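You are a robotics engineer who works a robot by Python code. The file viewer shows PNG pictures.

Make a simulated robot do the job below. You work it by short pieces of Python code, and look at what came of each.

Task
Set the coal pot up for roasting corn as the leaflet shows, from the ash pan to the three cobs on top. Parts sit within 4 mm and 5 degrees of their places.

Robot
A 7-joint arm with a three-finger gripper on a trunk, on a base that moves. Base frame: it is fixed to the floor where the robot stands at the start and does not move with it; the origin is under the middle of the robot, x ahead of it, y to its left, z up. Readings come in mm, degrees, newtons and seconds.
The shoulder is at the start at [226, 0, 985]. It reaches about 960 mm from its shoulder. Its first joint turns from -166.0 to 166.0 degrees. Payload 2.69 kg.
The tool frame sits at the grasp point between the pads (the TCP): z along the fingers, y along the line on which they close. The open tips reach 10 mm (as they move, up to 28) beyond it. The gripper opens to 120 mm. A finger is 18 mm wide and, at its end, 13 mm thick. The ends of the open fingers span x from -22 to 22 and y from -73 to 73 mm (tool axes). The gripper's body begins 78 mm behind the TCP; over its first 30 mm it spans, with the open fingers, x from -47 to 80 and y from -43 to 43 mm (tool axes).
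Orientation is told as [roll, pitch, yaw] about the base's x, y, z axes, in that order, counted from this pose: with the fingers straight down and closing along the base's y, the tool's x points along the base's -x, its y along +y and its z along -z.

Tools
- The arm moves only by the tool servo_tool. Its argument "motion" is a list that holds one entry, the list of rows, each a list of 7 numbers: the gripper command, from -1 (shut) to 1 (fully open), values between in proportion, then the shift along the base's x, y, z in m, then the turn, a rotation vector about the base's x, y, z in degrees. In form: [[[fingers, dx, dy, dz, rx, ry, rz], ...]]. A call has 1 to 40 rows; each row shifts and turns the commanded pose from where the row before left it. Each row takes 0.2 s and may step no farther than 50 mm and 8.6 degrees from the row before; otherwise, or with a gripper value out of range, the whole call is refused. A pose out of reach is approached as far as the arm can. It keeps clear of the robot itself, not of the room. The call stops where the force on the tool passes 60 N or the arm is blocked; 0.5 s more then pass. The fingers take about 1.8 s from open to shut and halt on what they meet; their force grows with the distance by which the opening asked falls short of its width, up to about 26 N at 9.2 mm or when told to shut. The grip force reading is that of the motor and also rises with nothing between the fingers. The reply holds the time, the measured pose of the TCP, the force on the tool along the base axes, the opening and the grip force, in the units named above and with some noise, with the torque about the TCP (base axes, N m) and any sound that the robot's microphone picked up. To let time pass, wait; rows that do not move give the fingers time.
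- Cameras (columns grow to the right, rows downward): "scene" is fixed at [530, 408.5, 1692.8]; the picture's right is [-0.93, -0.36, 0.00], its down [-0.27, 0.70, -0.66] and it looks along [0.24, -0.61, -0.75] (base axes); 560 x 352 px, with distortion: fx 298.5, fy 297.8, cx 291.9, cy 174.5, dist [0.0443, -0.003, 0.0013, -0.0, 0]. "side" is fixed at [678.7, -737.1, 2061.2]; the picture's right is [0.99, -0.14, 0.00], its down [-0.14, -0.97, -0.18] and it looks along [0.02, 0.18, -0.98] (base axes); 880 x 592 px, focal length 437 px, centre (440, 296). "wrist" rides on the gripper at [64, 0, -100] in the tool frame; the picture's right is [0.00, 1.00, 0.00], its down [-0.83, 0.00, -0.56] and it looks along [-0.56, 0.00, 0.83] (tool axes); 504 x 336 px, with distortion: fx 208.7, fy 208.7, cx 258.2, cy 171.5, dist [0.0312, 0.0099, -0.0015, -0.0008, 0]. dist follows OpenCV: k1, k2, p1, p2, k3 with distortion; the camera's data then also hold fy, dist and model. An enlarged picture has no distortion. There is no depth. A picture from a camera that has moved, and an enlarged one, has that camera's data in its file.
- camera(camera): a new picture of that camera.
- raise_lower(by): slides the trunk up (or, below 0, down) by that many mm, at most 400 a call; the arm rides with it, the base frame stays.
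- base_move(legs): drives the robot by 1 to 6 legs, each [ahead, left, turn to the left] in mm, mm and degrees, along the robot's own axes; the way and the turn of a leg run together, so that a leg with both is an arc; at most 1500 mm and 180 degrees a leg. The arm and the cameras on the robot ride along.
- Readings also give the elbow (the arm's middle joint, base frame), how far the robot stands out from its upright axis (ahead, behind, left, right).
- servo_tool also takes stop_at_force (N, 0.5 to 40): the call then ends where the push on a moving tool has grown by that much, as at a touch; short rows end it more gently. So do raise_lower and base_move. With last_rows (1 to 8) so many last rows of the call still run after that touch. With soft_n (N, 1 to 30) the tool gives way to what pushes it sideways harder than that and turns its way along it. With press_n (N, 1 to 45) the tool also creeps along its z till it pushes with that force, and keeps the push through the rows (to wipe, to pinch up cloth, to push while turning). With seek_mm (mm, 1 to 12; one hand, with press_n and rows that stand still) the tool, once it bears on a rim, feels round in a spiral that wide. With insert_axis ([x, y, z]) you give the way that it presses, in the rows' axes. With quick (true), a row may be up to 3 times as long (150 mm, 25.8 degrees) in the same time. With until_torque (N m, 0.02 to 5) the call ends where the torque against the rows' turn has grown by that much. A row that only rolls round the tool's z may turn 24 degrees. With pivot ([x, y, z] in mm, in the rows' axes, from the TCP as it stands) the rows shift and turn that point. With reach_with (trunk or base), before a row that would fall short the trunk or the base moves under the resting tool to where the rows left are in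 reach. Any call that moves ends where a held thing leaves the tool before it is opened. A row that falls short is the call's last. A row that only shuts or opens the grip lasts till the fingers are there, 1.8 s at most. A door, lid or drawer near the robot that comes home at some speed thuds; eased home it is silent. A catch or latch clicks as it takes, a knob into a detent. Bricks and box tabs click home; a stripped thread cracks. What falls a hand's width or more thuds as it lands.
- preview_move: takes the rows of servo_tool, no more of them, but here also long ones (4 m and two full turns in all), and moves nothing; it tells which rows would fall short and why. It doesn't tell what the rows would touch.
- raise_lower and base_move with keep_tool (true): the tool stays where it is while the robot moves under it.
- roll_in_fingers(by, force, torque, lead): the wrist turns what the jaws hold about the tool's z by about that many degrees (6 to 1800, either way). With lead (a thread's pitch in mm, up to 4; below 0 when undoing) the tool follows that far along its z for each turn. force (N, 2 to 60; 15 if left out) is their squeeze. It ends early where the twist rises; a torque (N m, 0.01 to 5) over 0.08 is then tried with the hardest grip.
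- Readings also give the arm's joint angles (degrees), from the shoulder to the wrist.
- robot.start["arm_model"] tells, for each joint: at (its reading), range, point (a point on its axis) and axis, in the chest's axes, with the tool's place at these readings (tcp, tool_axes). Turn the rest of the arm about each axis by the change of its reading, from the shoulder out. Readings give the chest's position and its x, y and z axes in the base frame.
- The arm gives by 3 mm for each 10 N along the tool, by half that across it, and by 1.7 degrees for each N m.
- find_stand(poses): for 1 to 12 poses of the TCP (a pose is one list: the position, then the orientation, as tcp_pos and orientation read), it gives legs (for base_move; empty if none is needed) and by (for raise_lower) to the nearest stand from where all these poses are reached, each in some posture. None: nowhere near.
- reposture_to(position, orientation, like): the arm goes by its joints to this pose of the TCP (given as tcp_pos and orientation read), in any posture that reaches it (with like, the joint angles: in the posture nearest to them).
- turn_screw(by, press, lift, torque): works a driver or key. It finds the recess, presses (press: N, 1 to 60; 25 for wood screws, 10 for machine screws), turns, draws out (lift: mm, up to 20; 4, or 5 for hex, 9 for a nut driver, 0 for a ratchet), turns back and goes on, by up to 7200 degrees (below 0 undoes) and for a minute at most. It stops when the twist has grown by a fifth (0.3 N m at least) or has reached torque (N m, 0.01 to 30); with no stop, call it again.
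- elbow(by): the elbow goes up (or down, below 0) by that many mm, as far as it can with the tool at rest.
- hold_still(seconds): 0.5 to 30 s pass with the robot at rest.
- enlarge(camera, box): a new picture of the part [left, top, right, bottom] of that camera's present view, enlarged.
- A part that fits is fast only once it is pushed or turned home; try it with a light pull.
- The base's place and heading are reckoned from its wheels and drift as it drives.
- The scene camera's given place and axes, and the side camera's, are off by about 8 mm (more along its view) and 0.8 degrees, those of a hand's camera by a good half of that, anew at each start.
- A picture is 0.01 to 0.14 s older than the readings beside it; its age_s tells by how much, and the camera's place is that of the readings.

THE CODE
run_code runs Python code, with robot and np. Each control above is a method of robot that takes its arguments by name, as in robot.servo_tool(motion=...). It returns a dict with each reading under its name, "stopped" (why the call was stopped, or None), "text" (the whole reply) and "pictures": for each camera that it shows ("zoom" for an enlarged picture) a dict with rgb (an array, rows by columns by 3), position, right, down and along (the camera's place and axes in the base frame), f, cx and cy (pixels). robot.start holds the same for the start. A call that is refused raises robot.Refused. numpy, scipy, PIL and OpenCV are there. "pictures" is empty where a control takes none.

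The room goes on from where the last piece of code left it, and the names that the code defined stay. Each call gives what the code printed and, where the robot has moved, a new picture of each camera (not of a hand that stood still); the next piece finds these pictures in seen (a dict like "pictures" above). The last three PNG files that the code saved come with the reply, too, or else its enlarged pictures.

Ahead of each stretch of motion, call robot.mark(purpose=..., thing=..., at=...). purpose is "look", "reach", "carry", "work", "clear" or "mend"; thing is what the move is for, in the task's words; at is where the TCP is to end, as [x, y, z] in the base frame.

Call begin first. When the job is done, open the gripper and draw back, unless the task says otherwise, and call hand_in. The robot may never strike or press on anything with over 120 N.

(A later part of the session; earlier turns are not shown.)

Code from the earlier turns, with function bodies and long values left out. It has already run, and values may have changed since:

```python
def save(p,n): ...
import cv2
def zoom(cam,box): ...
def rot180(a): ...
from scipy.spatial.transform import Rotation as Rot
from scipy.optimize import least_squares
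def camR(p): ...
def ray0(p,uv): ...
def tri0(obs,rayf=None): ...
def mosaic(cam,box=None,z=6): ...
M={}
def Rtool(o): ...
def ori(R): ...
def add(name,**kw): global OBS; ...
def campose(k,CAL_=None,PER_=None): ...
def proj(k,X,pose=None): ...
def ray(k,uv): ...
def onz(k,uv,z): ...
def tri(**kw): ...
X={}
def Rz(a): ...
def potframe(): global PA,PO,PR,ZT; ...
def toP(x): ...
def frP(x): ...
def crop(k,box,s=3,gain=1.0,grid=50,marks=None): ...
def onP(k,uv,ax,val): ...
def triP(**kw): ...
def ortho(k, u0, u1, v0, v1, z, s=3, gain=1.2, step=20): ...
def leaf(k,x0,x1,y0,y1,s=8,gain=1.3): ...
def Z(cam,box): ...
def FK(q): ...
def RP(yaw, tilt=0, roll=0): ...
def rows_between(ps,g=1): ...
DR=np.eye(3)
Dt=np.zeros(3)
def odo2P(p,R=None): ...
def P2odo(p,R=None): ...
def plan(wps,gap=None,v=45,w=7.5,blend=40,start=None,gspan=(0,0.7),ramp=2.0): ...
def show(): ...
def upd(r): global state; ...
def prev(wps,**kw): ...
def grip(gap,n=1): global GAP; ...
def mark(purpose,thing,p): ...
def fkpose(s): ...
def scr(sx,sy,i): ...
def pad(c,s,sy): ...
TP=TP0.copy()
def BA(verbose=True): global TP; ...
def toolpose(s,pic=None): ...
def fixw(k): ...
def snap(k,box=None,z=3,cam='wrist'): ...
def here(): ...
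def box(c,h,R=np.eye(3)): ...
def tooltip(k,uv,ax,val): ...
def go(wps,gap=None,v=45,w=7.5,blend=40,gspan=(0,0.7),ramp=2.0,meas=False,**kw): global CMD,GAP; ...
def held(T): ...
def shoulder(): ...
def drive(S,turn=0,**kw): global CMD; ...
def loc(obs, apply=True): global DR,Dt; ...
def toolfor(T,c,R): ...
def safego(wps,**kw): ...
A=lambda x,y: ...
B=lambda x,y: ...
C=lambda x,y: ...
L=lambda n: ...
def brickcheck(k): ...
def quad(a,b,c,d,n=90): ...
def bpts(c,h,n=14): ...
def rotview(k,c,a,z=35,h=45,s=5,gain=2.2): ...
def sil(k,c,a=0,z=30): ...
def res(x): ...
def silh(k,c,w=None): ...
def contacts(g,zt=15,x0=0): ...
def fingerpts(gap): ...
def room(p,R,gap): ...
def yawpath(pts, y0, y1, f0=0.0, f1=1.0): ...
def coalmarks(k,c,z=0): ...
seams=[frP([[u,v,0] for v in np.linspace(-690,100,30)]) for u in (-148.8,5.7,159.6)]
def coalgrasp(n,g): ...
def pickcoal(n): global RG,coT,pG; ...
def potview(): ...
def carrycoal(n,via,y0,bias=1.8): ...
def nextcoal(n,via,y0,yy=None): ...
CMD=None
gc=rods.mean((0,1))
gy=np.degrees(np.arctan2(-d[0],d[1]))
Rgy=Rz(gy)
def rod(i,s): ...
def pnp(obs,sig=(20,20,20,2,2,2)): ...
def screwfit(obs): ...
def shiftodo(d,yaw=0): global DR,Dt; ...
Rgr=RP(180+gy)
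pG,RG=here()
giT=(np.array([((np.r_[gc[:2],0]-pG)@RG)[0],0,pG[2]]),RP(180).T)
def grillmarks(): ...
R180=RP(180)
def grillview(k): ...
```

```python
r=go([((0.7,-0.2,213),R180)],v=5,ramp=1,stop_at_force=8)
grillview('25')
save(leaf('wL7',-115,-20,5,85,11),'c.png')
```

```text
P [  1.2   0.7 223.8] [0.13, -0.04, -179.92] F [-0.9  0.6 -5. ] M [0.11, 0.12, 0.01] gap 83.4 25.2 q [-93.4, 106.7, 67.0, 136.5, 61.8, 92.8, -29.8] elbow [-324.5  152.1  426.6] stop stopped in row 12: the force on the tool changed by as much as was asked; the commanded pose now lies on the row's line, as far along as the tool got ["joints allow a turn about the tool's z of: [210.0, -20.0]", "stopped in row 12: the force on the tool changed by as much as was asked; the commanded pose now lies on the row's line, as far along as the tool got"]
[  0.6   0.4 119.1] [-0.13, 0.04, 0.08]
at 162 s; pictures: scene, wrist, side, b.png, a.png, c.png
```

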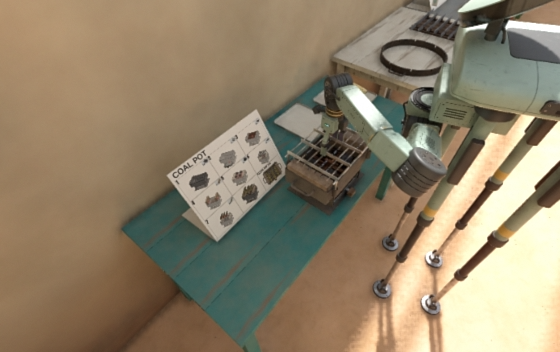

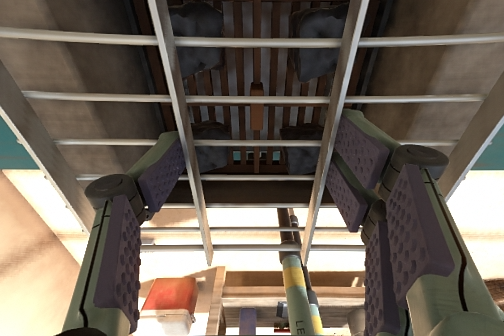

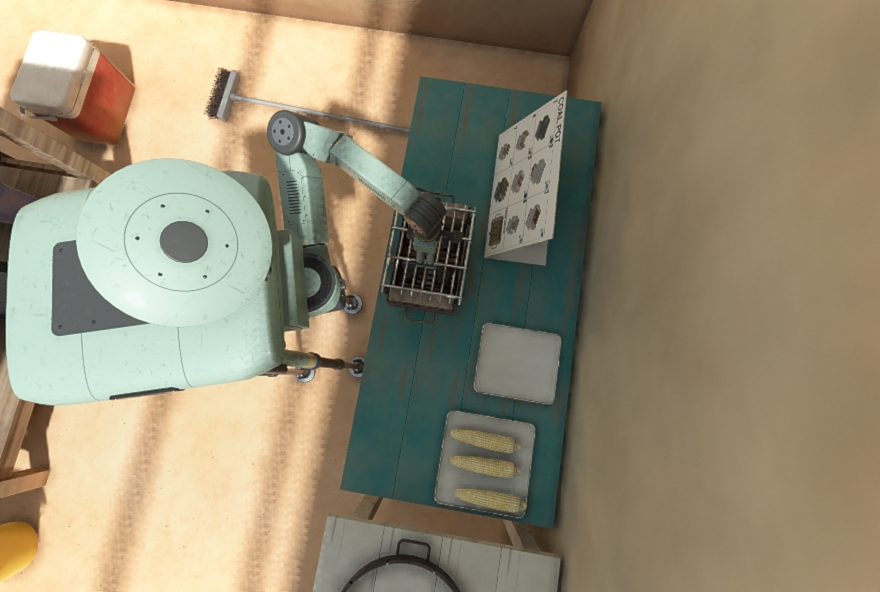

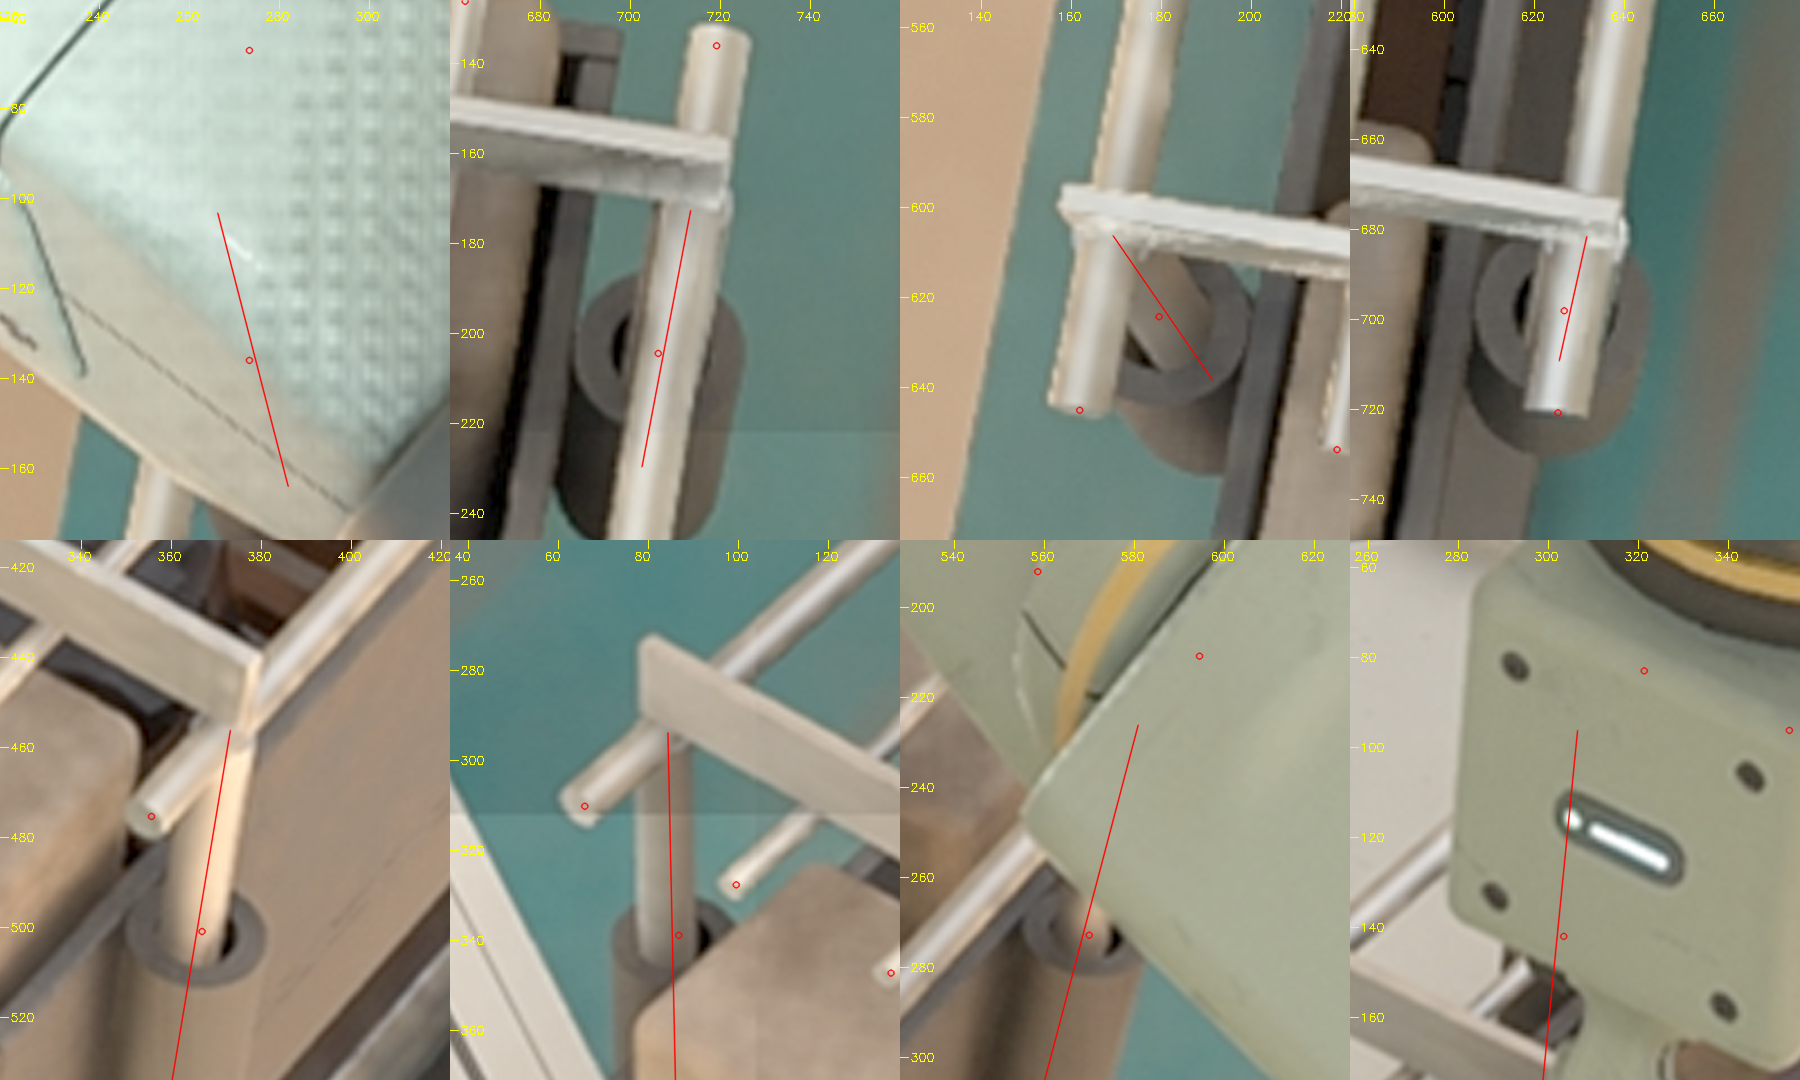

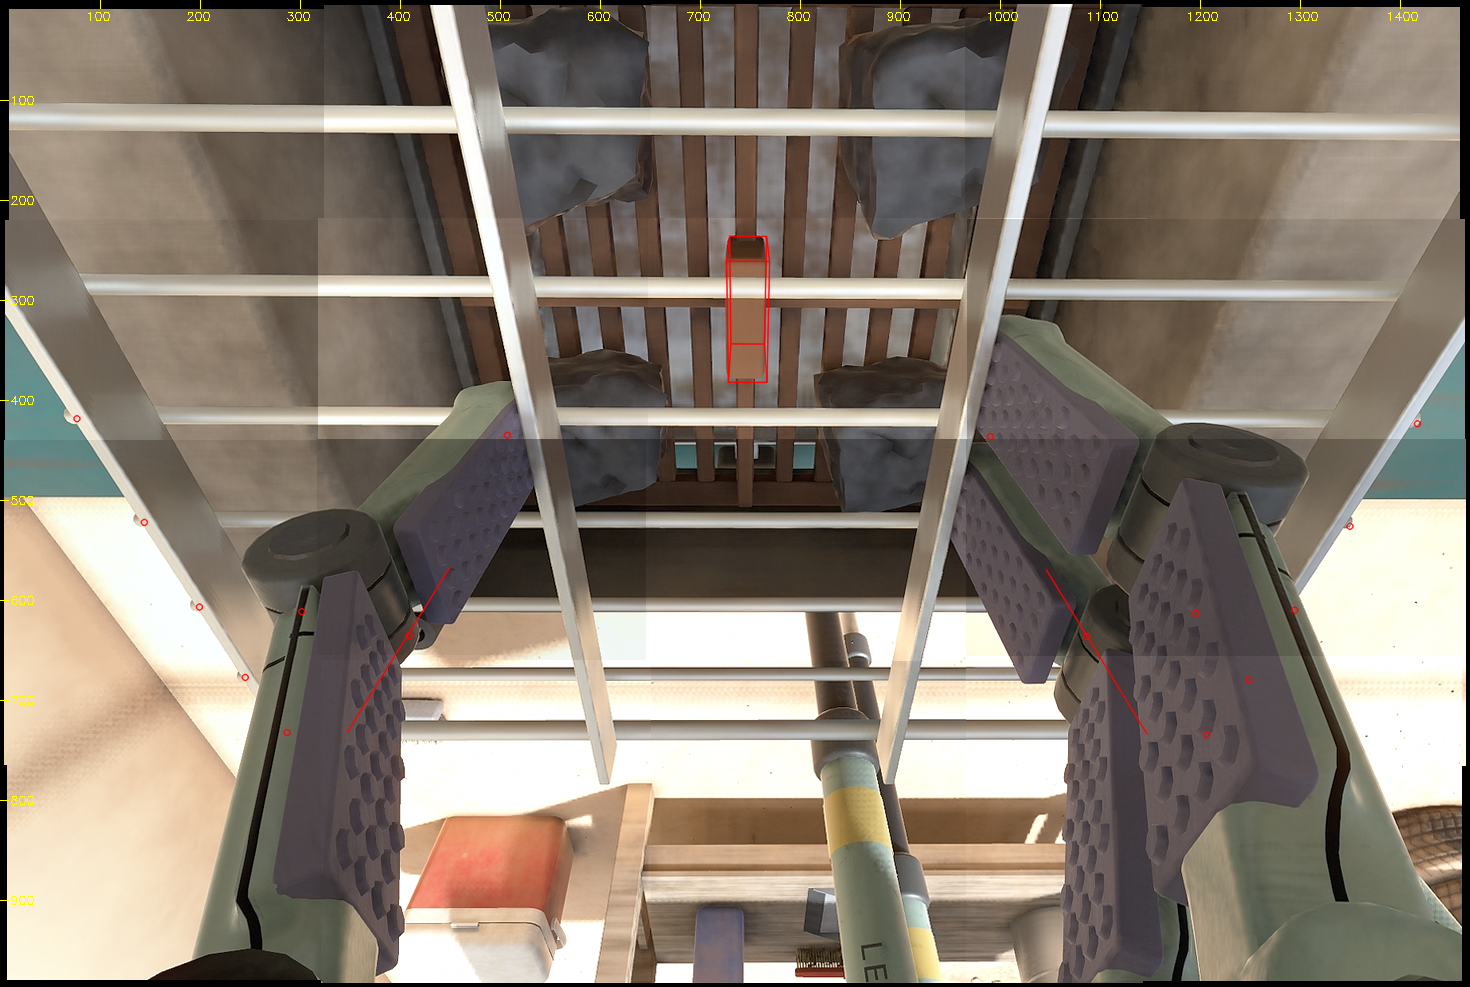

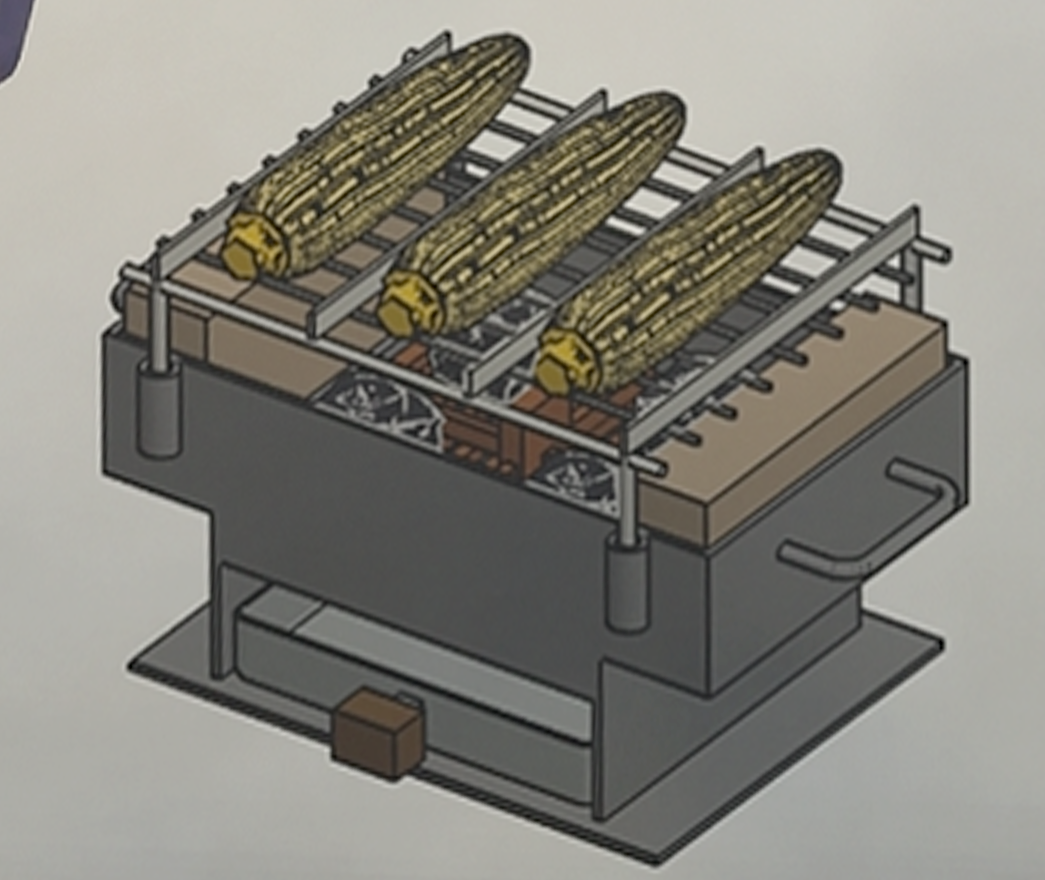

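```python
snap('sideC',[410,405,557,525],6,'side');snap('sceneC',[300,65,393,123],6,'scene')
def cobfit(k,u0,u1,v0,v1,z,s=4):
    vv,uu=np.meshgrid(v1-(np.arange(int((v1-v0)*s))+.5)/s,u1-(np.arange(int((u1-u0)*s))+.5)/s)
    q=(proj(k,frP(np.stack([uu,vv,np.full_like(uu,z)],-1)))-0.5).astype(np.float32)
    f=cv2.remap(M[k]['rgb'],q[...,0],q[...,1],cv2.INTER_CUBIC).astype(float)
    m=((f[...,1]-f[...,2]>24)&(f[...,0]-f[...,2]>33)&(f[...,1]>0.82*f[...,0])).astype(np.uint8);m=cv2.morphologyEx(m,cv2.MORPH_CLOSE,np.ones((7,7)));m=cv2.morphologyEx(m,cv2.MORPH_OPEN,np.ones((17,17)))
    out=[]
    for c in cv2.findContours(m,0,1)[0]:
        if cv2.contourArea(c)<3000*s*s: continue
        mm=np.zeros_like(m);cv2.drawContours(mm,[c],0,1,-1);Q=np.c_[uu[mm>0],vv[mm>0]];mu=Q.mean(0);d=np.linalg.svd(Q-mu,full_matrices=False)[2][0];d*=np.sign(d[0])
        t=(Q-mu)@d;w=np.histogram(t,np.arange(t.min(),t.max()+2,2));r=w[0]/s/s/2;tc=w[1][:-1]+1;mid=(t.min()+t.max())/2
        out.append(dict(c=mu+d*mid,yaw=np.degrees(np.arctan2(d[1],d[0])),len=np.ptp(t),com=(r**2@tc)/(r**2).sum()-mid,w=r[::8]))
    return sorted(out,key=lambda o:-o['c'][1])
CB=cobfit('sideC',120,400,-690,-440,25)
for c in CB: print(c)
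for z in (23,25,27): print(z,[(np.round(c['c'],1).tolist(),round(c['yaw'],1)) for c in cobfit('w8',120,400,-690,-440,z)])
save(np.hstack([ortho('sideC',120,400,-690,-440,25,3),ortho('sceneC',120,400,-690,-440,25,3)]),'a.png')
```

```text
{'c': array([ 241.8, -486.1]), 'yaw': np.float64(-2.157912538353288), 'len': np.float64(207.63959395687147), 'com': np.float64(7.774531335111323), 'w': array([10.3, 24.6, 31.3, 36.6, 39.1, 41.8, 42.9, 43.8, 44.3, 44.1, 43.9, 42.4, 20.9])}
{'c': array([ 250.8, -555.7]), 'yaw': np.float64(0.25927686793928933), 'len': np.float64(207.29313019232552), 'com': np.float64(7.871591486940909), 'w': array([10.6, 24.9, 31.2, 37. , 39.3, 41.5, 42.9, 44.1, 44.8, 44.5, 44.5, 42.7, 20.9])}
{'c': array([ 278.8, -642.2]), 'yaw': np.float64(-0.41283851556278883), 'len': np.float64(207.80945503714477), 'com': np.float64(7.911055017215155), 'w': array([10.3, 25.6, 31.6, 37.1, 39.8, 42.2, 43.6, 44.7, 45.5, 45.3, 45. , 43.5, 21.4])}
23 [([257.5, -483.0], np.float64(0.4)), ([266.2, -554.8], np.float64(0.4)), ([288.1, -644.1], np.float64(-2.2))]
25 [([254.0, -483.8], np.float64(0.4)), ([262.7, -554.9], np.float64(0.4)), ([286.7, -643.3], np.float64(-2.3))]
27 [([250.4, -484.7], np.float64(0.3)), ([259.0, -555.0], np.float64(0.4)), ([285.3, -642.6], np.float64(-2.3))]
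at 162 s; pictures: a.png
```

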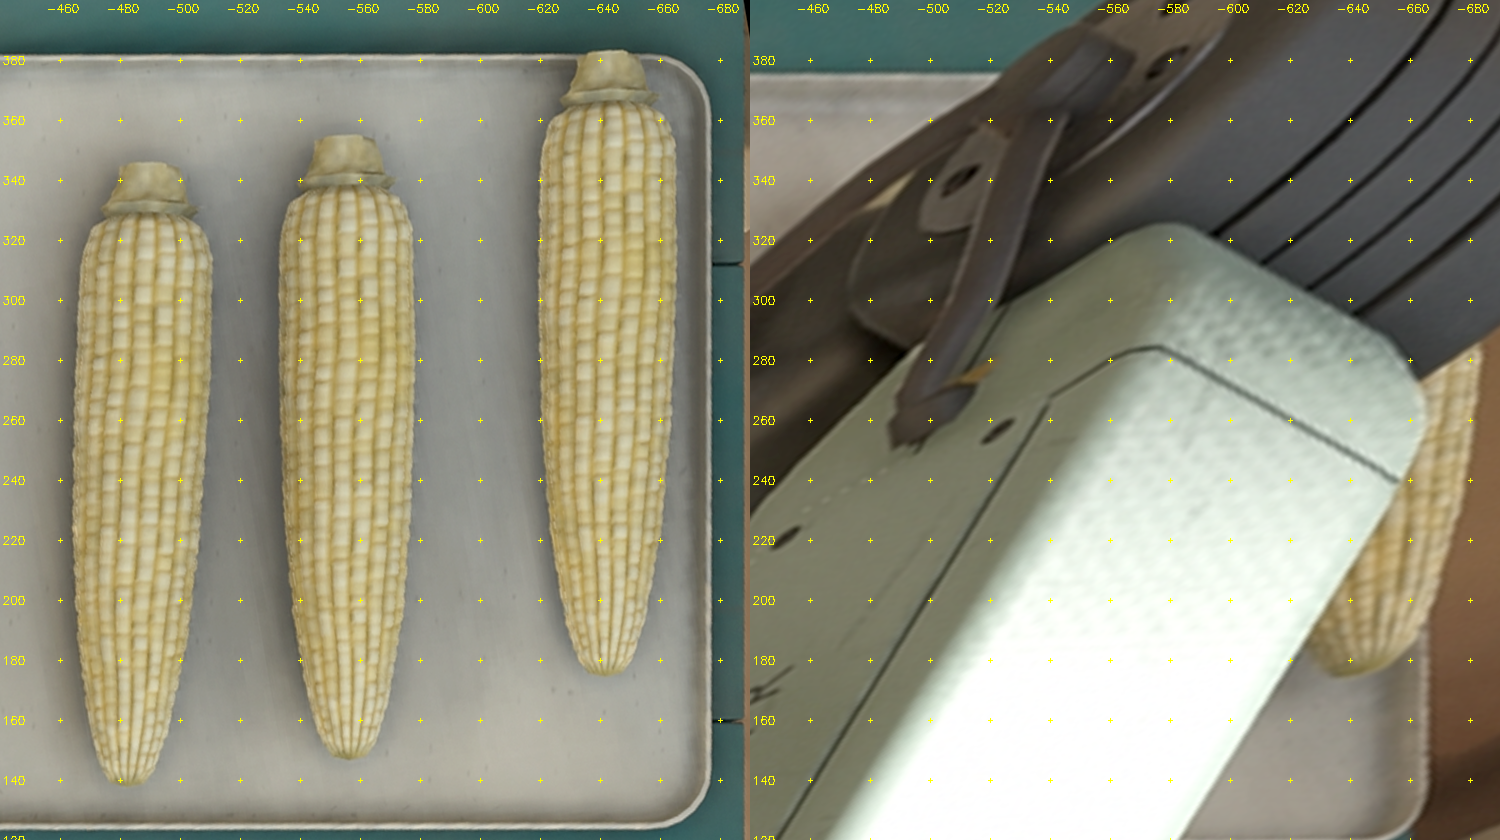

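```python
def cobgrasp(i):
    c=CB[i];return np.r_[c['c'],45.5]+Rz(c['yaw'])@[6,0,0]
PT=np.array([-103.6,-101,-87,-71,-55,-39,-23,-7,9,25,41,57,73,84,88,103.6]);PW=np.array([3,6.5,12.4,15.7,18.4,19.7,20.9,21.5,22,22.4,22.3,22.2,21.4,17,13,10])
def cobmarks(k,c,R):
    o=toP(campose(k)[0]);A=np.array(c)+PT[:,None]*R[:,0];n=np.cross(R[:,0],A-o);n/=np.linalg.norm(n,axis=1)[:,None]
    e=o-A-((o-A)@R[:,0])[:,None]*R[:,0];dd=np.linalg.norm(e,axis=1)[:,None];sn=PW[:,None]/dd;f=lambda s:A+PW[:,None]*(s*n*np.sqrt(1-sn**2)+e/dd*sn)
    return frP(np.vstack([f(1),f(-1)[::-1],f(1)[:1]]))
p,R=here();mark('clear','grill',(p[0],p[1],275));grip(96)
G=cobgrasp(0);Rc=RP(180+CB[0]['yaw']);mark('reach','cob',G)
safego([(p+[0,0,52],R),((95,-200,272),Rc),(G+[0,0,100],Rc),(G+[0,0,50],Rc)],gap=56,gspan=(.25,.8),v=[26,45,45,24],blend=[20,70,25])
def cobview(k):
    snap(k);save(crop(k,[0,0,1470,987],1,1.1,grid=100,marks=seams+[cobmarks(k,np.r_[c['c'],25],Rz(c['yaw'])) for c in CB]+[X[m] for m in X if m[0] in 'tpbT']),'a.png')
cobview('w26')
p,R=here();snap('scene26',[300,35,393,93],6,'scene');save(crop('scene26',[0,0,560,350],2,1.2,marks=[frP(p+R@scr(a,-1,i)(TP)) for a in(-1,1) for i in(0,1)]),'b.png')
```

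```text
P [  0.3  -0.2 223.5] [0.15, -0.1, -179.91] F [ 0.3 -0.3 -0.1] M [0.01, -0.01, 0.01] gap 96.2 0.0 q [-93.5, 106.7, 67.0, 136.7, 61.7, 92.8, -29.9] elbow [-324.5  152.1  426.6] stop None ['mean force: [-0.12, 0.16, -1.49]', "joints allow a turn about the tool's z of: [210.0, -20.0]"]
P [ 248.3 -485.3   95.2] [-0.12, 0.32, 177.92] F [0.4 0.3 0.3] M [0.02, -0.02, 0.01] gap 56.5 0.0 q [7.2, 101.0, 98.4, 86.9, 78.8, 82.3, -72.9] elbow [ 121.2 -146.7  369.6] stop None ["joints allow a turn about the tool's z of: [240.0, -100.0]"]
at 167 s; pictures: scene, wrist, side, a.png, b.png
```

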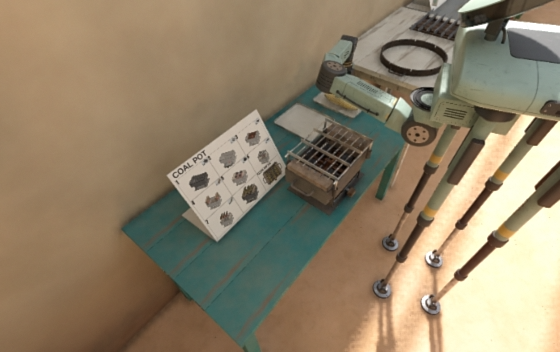

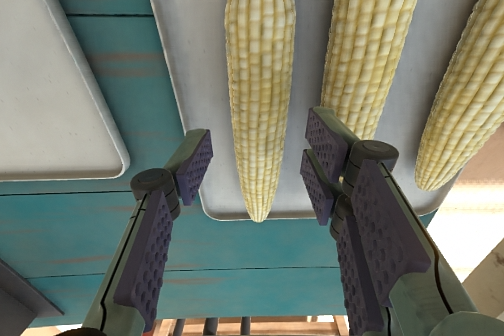

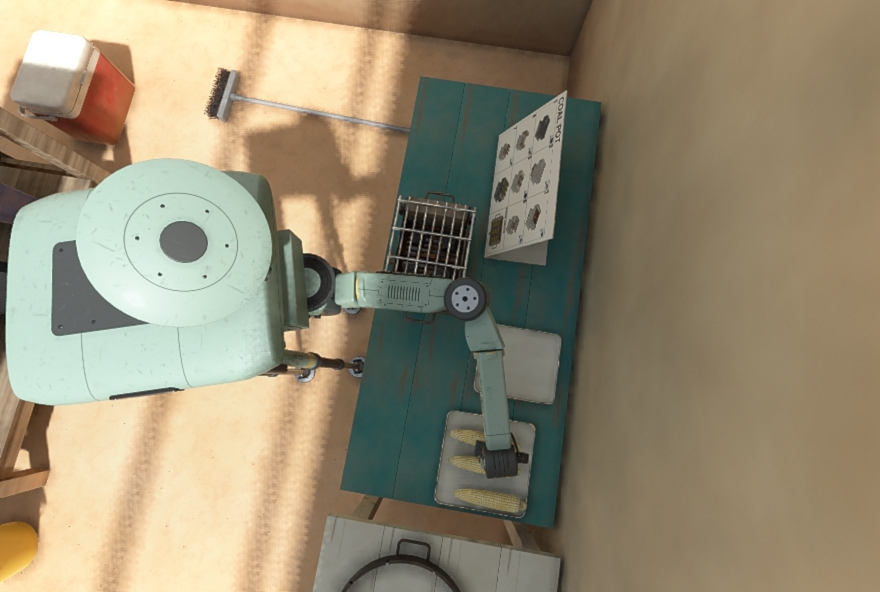

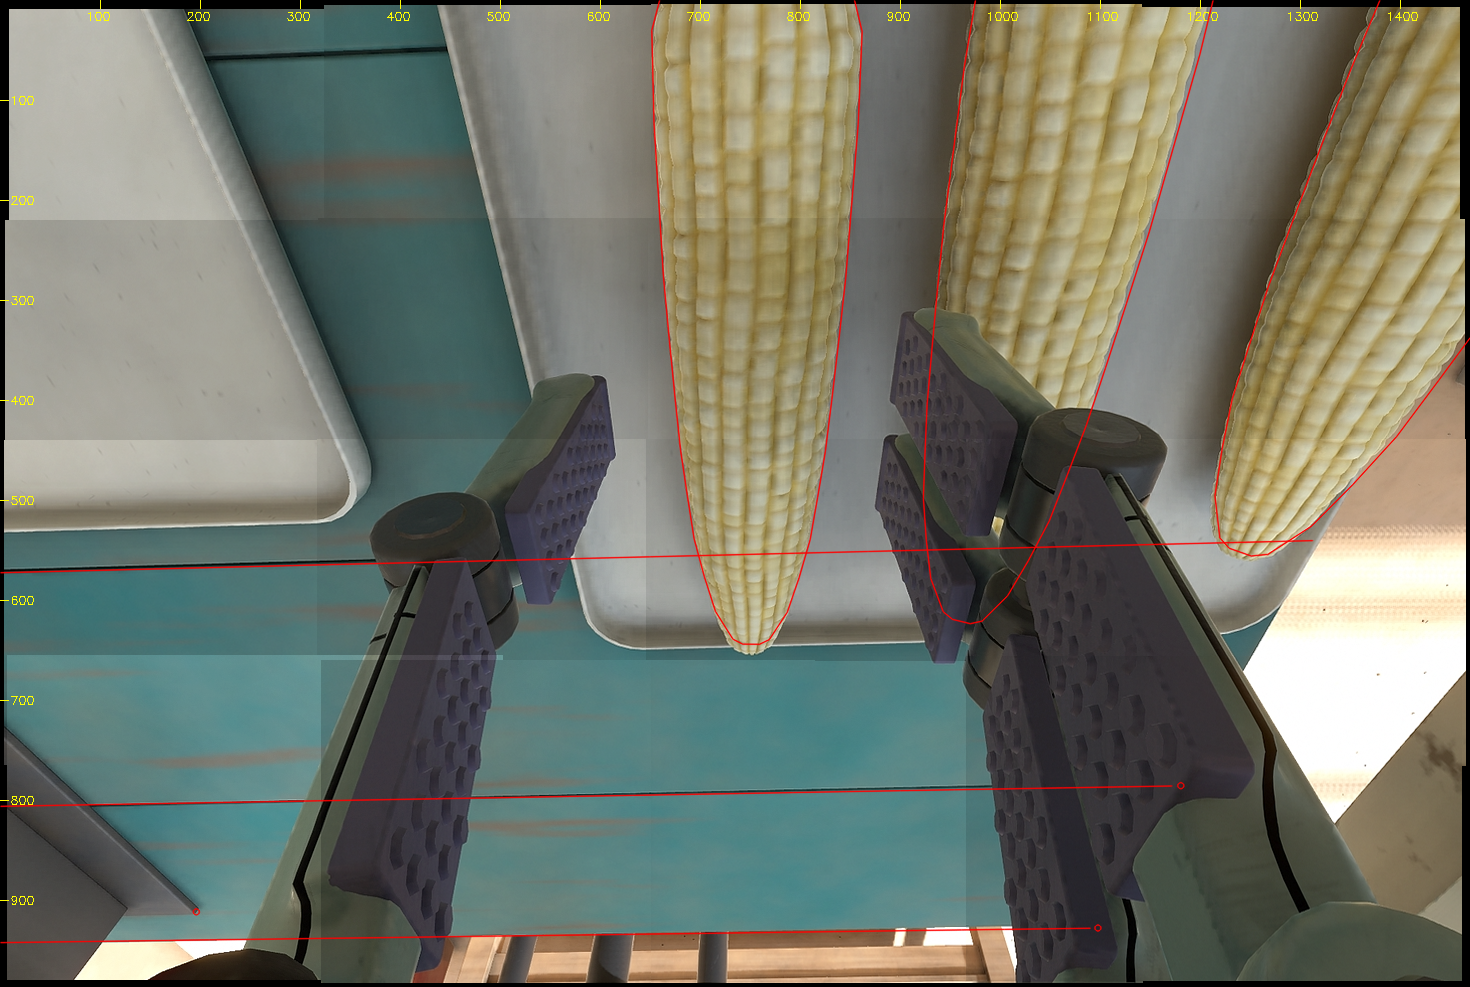

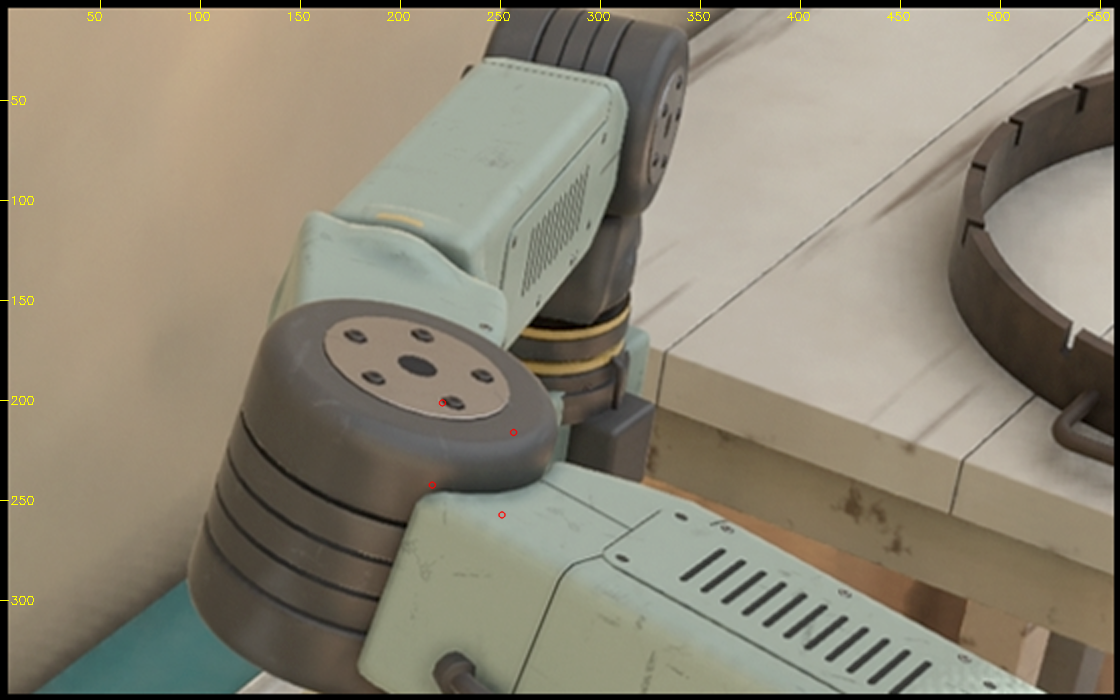

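```python
def pickcob(i,y):
    global cbT,pG,RG
    G=cobgrasp(i)
    if np.linalg.norm(here()[0]-G)>6: go([(G,RP(y))],v=18)
    grip(0);pG,RG=here();t=(np.r_[CB[i]['c'],25]-pG)@RG;t[1]=0;cbT=(t,RP(y-CB[i]['yaw']).T);print(t)
def carrycob(v,y0,y1,zc=300):
    global ptg
    ptg,R=toolfor(cbT,(0.5,v,222),Rz(180));mark('carry','cob',ptg)
    safego(yawpath([pG+[0,0,70],(175,-310,zc),(ptg[0],ptg[1],zc),ptg+[0,0,12]],y0,y1,1,3),v=[28,45,42,20],w=8.4,blend=[30,80,25])
    cobcheck(v)
def cobcheck(v):
    c,R=held(cbT);print('cob',c,np.round(Rot.from_matrix(R).as_euler('xyz',degrees=True),2).tolist())
    snap('sideK',[355,185,502,320],6,'side');save(ortho('sideK',-130,130,-150,150,c[2],3.5,1.1),'b.png')
    snap('wK');save(crop('wK',[0,0,1470,987],.8,1.2,grid=100,marks=[cobmarks('wK',c,R)]+[frP([[-60,b,212],[107,b,212]]) for b in(-119.7,-39.9,39.9,119.7)]),'a.png')
pickcob(0,180+CB[0]['yaw'])
carrycob(0.3,180+CB[0]['yaw'],0,285)
```

```text
P [ 246.9 -485.5   44.9] [-0.13, 0.27, 177.9] F [-0.  -0.5  0.1] M [-0.0, -0.02, 0.04] gap 56.5 0.0 q [7.8, 97.3, 101.9, 87.0, 82.2, 78.6, -73.6] elbow [ 124.8 -152.8  347.2] stop None ["joints allow a turn about the tool's z of: [240.0, -100.0]"]
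P [ 247.3 -485.    45. ] [-0.14, 0.28, 177.9] F [-0.6 -0.7  0.2] M [-0.02, -0.07, -0.01] gap 44.4 25.7 q [7.7, 97.3, 101.9, 87.0, 82.2, 78.6, -73.6] elbow [ 120.8 -151.1  344.1] stop None ['mean force: [-0.21, -0.1, 0.3]', "joints allow a turn about the tool's z of: [240.0, -100.0]"]
[-5.6  0.  20. ]
P [ -4.2   0.3 254.3] [-0.38, 0.12, 0.38] F [-1.   0.2 -2.1] M [-0.03, -0.01, -0.02] gap 44.4 25.5 q [-90.6, 101.2, 60.1, 134.5, 60.1, 102.2, 147.0] elbow [-311.5  163.6  395.2] stop None ["joints allow a turn about the tool's z of: [30.0, -50.0]"]
cob [  1.3   0.2 234.4] [0.38, -0.12, -179.62]
at 175 s; pictures: scene, wrist, side, b.png, a.png
```

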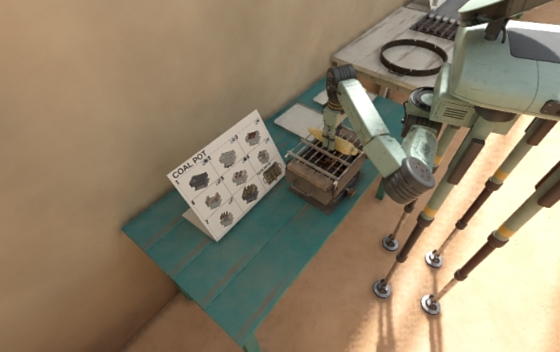

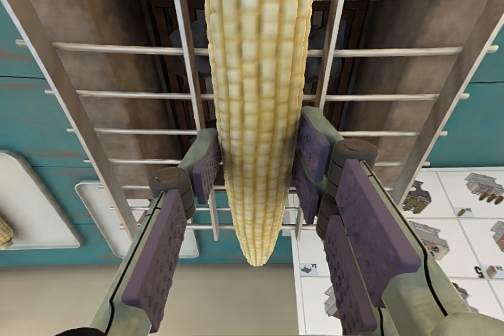

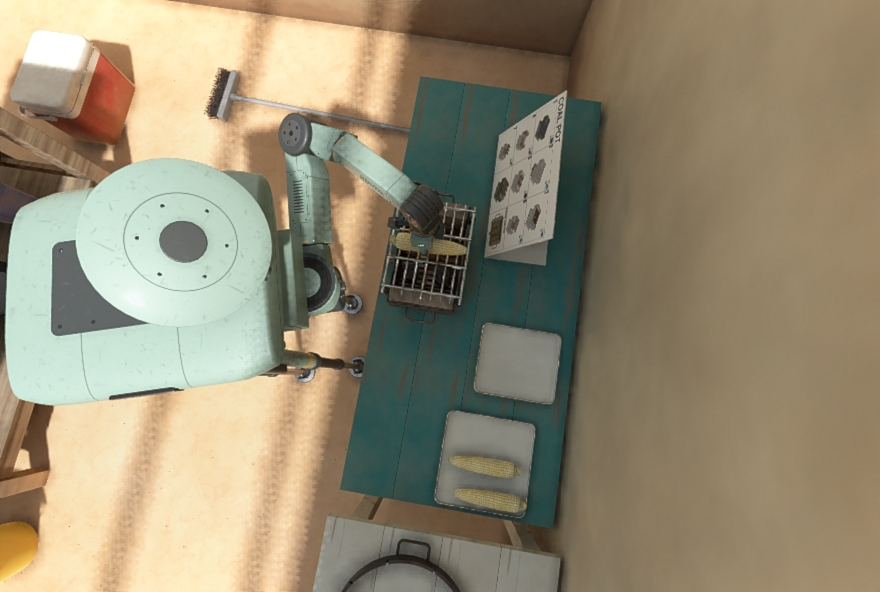

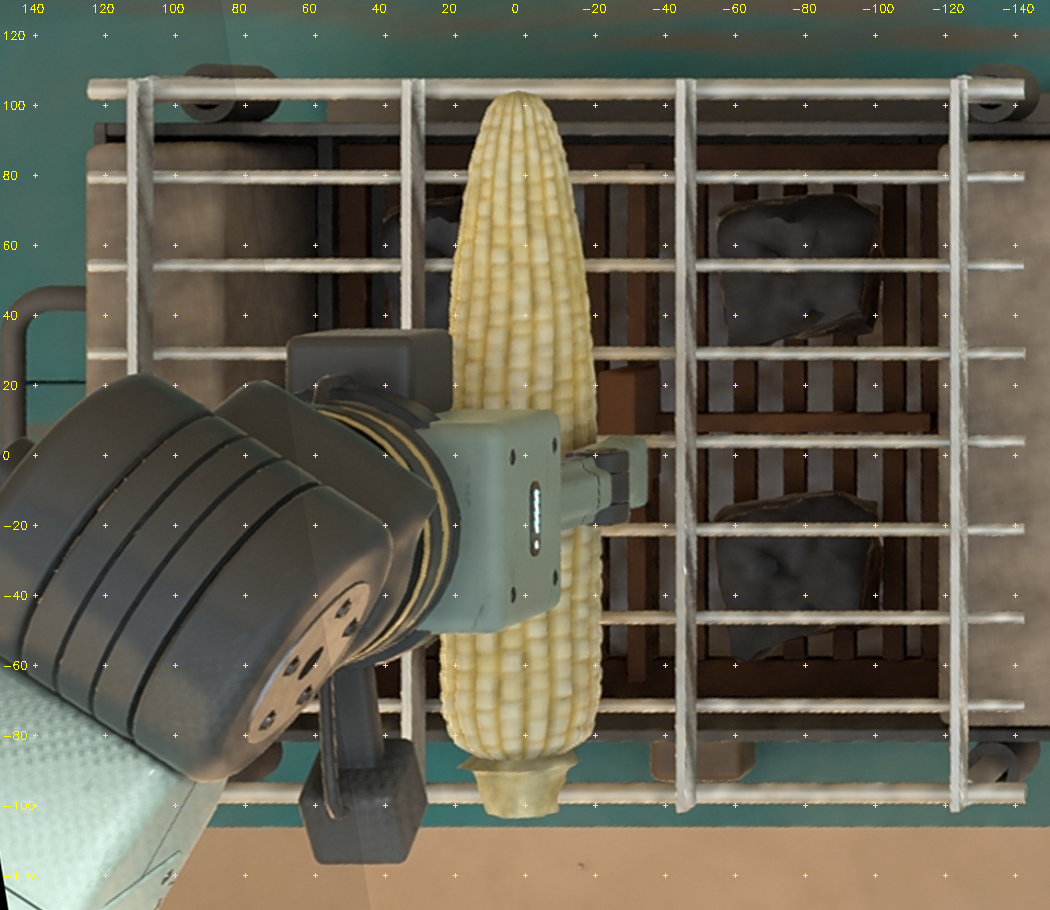

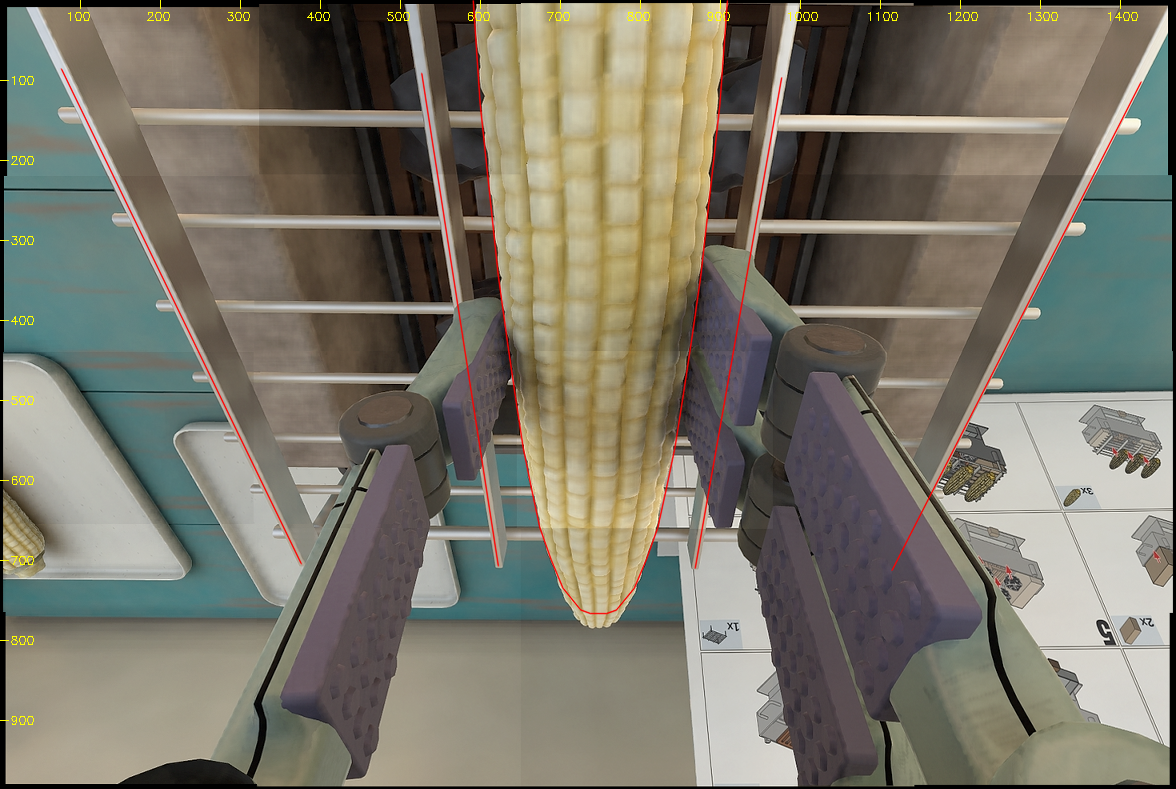

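```python
def setcob(d,v):
    q,R=odo2P(*CMD);go([((q[0]+d[0],q[1]+d[1],q[2]-5),R),((q[0]+d[0],q[1]+d[1],ptg[2]-4.5),R)],v=4,ramp=1,blend=2,stop_at_force=3.5);print('down',held(cbT)[0])
def relcob(v):
    p,R=here();mark('clear','cob',(p[0],p[1],300));grip(53);cobcheck(v)
setcob((-.2,-.7),0.3);relcob(0.3)
```

```text
P [ -3.9  -0.  239.7] [-0.39, 0.21, 0.33] F [-0.5 -0.6 -1.4] M [-0.01, -0.0, -0.02] gap 44.4 25.8 q [-90.6, 100.0, 61.9, 135.7, 62.0, 101.5, 146.8] elbow [-313.2  163.1  388.4] stop stopped in row 6: the force on the tool changed by as much as was asked; the commanded pose now lies on the row's line, as far along as the tool got ["joints allow a turn about the tool's z of: [30.0, -60.0]", "stopped in row 6: the force on the tool changed by as much as was asked; the commanded pose now lies on the row's line, as far along as the tool got"]
down [  1.6  -0.1 219.7]
P [ -5.1  -0.4 240. ] [-0.42, 0.19, -0.17] F [ 0.5 -0.   0.4] M [-0.04, -0.01, 0.0] gap 52.8 0.0 q [-90.7, 99.8, 61.8, 135.8, 62.0, 101.6, 147.1] elbow [-313.2  163.1  388.4] stop None ['mean force: [-0.02, 0.41, -0.8]', "joints allow a turn about the tool's z of: [30.0, -60.0]"]
cob [  0.4  -0.6 220. ] [0.42, -0.19, 179.83]
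at 178 s; pictures: scene, wrist, side, b.png, a.png
```

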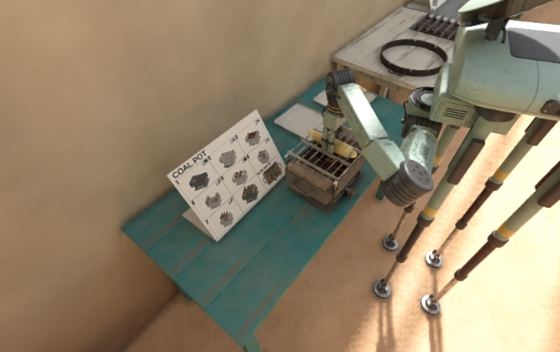

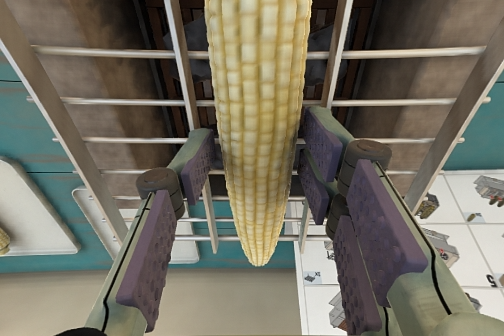

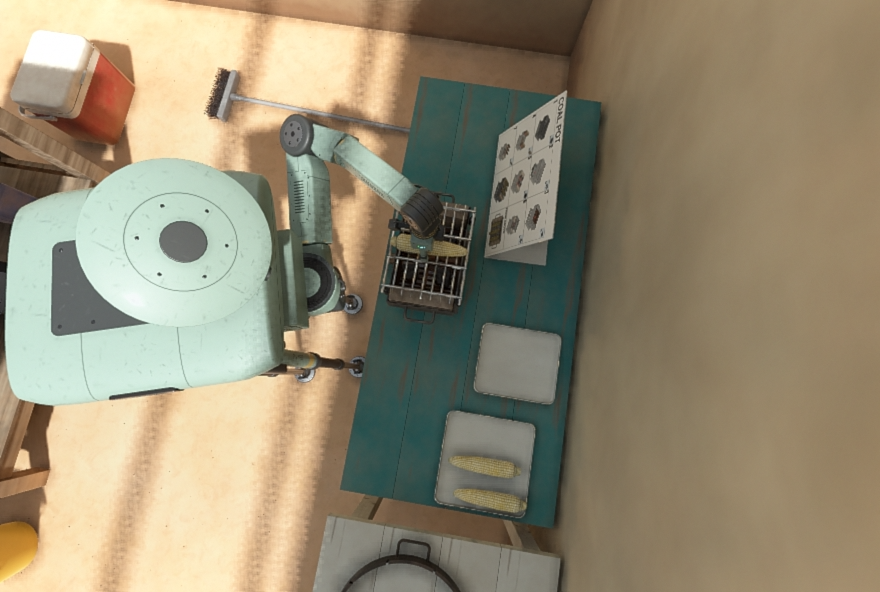

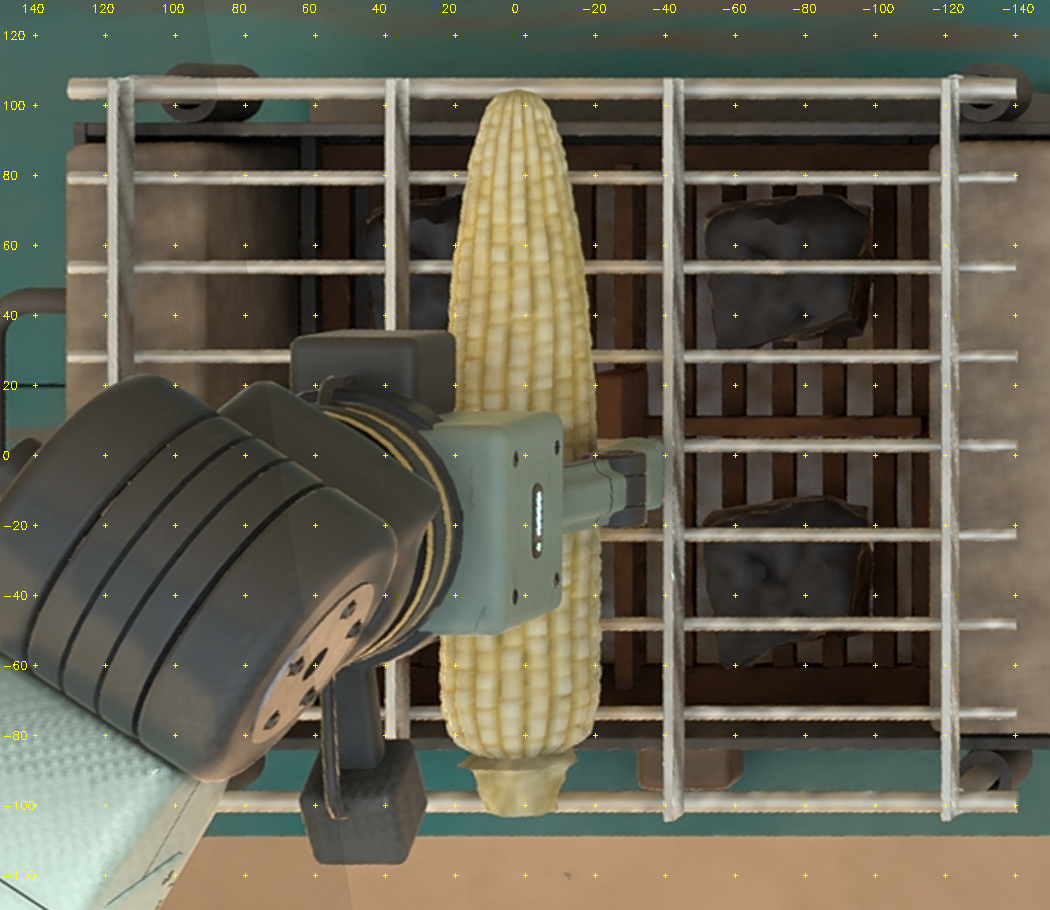

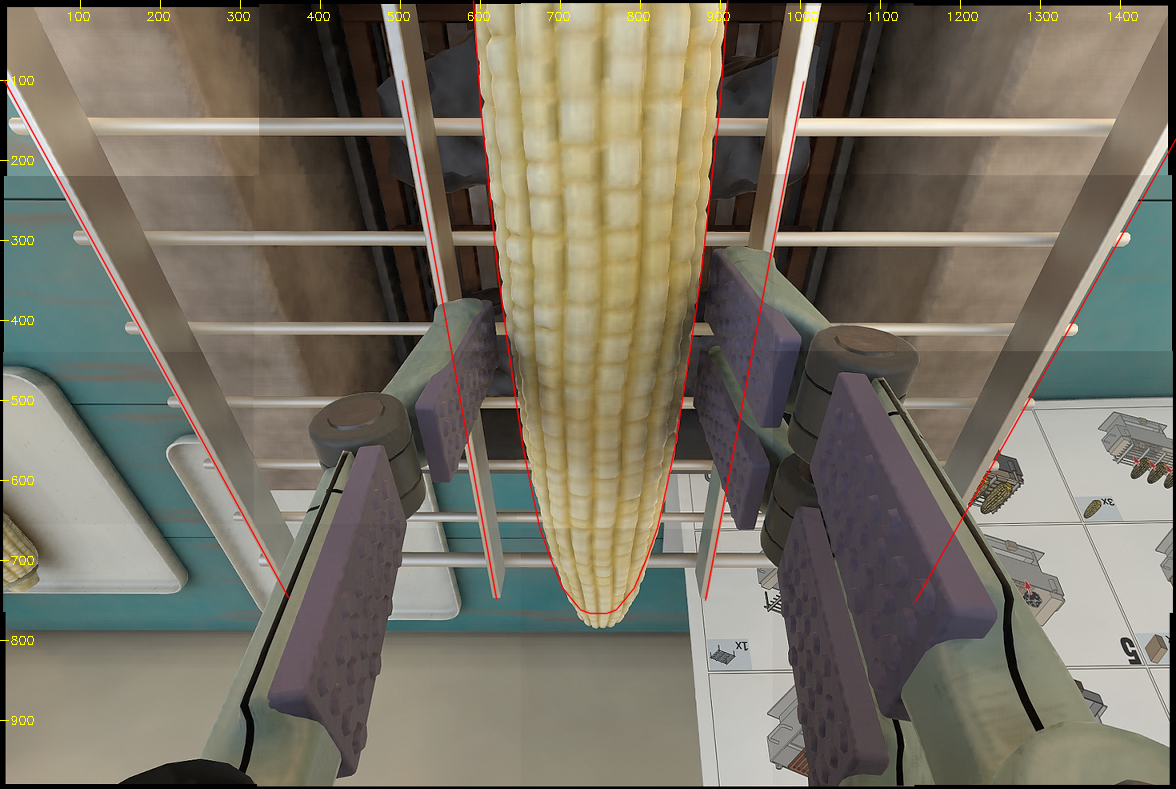

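```python
p,R=here();G=cobgrasp(1);Rc=RP(CB[1]['yaw']);mark('reach','cob',G)
safego([((p[0],p[1],305),R),((100,-215,285),Rc),(G+[0,0,105],Rc),(G+[0,0,50],Rc)],gap=56,gspan=(.4,.45),v=[24,45,45,24],blend=[18,70,25])
cobview('w27')
```

```text
P [ 255.4 -554.9   95.1] [0.2, -0.1, 0.34] F [-0.2  0.5  0.5] M [-0.01, -0.0, 0.0] gap 55.5 0.1 q [18.7, 97.9, 97.1, 73.5, 80.6, 85.8, 105.8] elbow [ 123.2 -218.5  354.8] stop None ["joints allow a turn about the tool's z of: [60.0, -290.0]"]
at 183 s; pictures: scene, wrist, side, a.png
```

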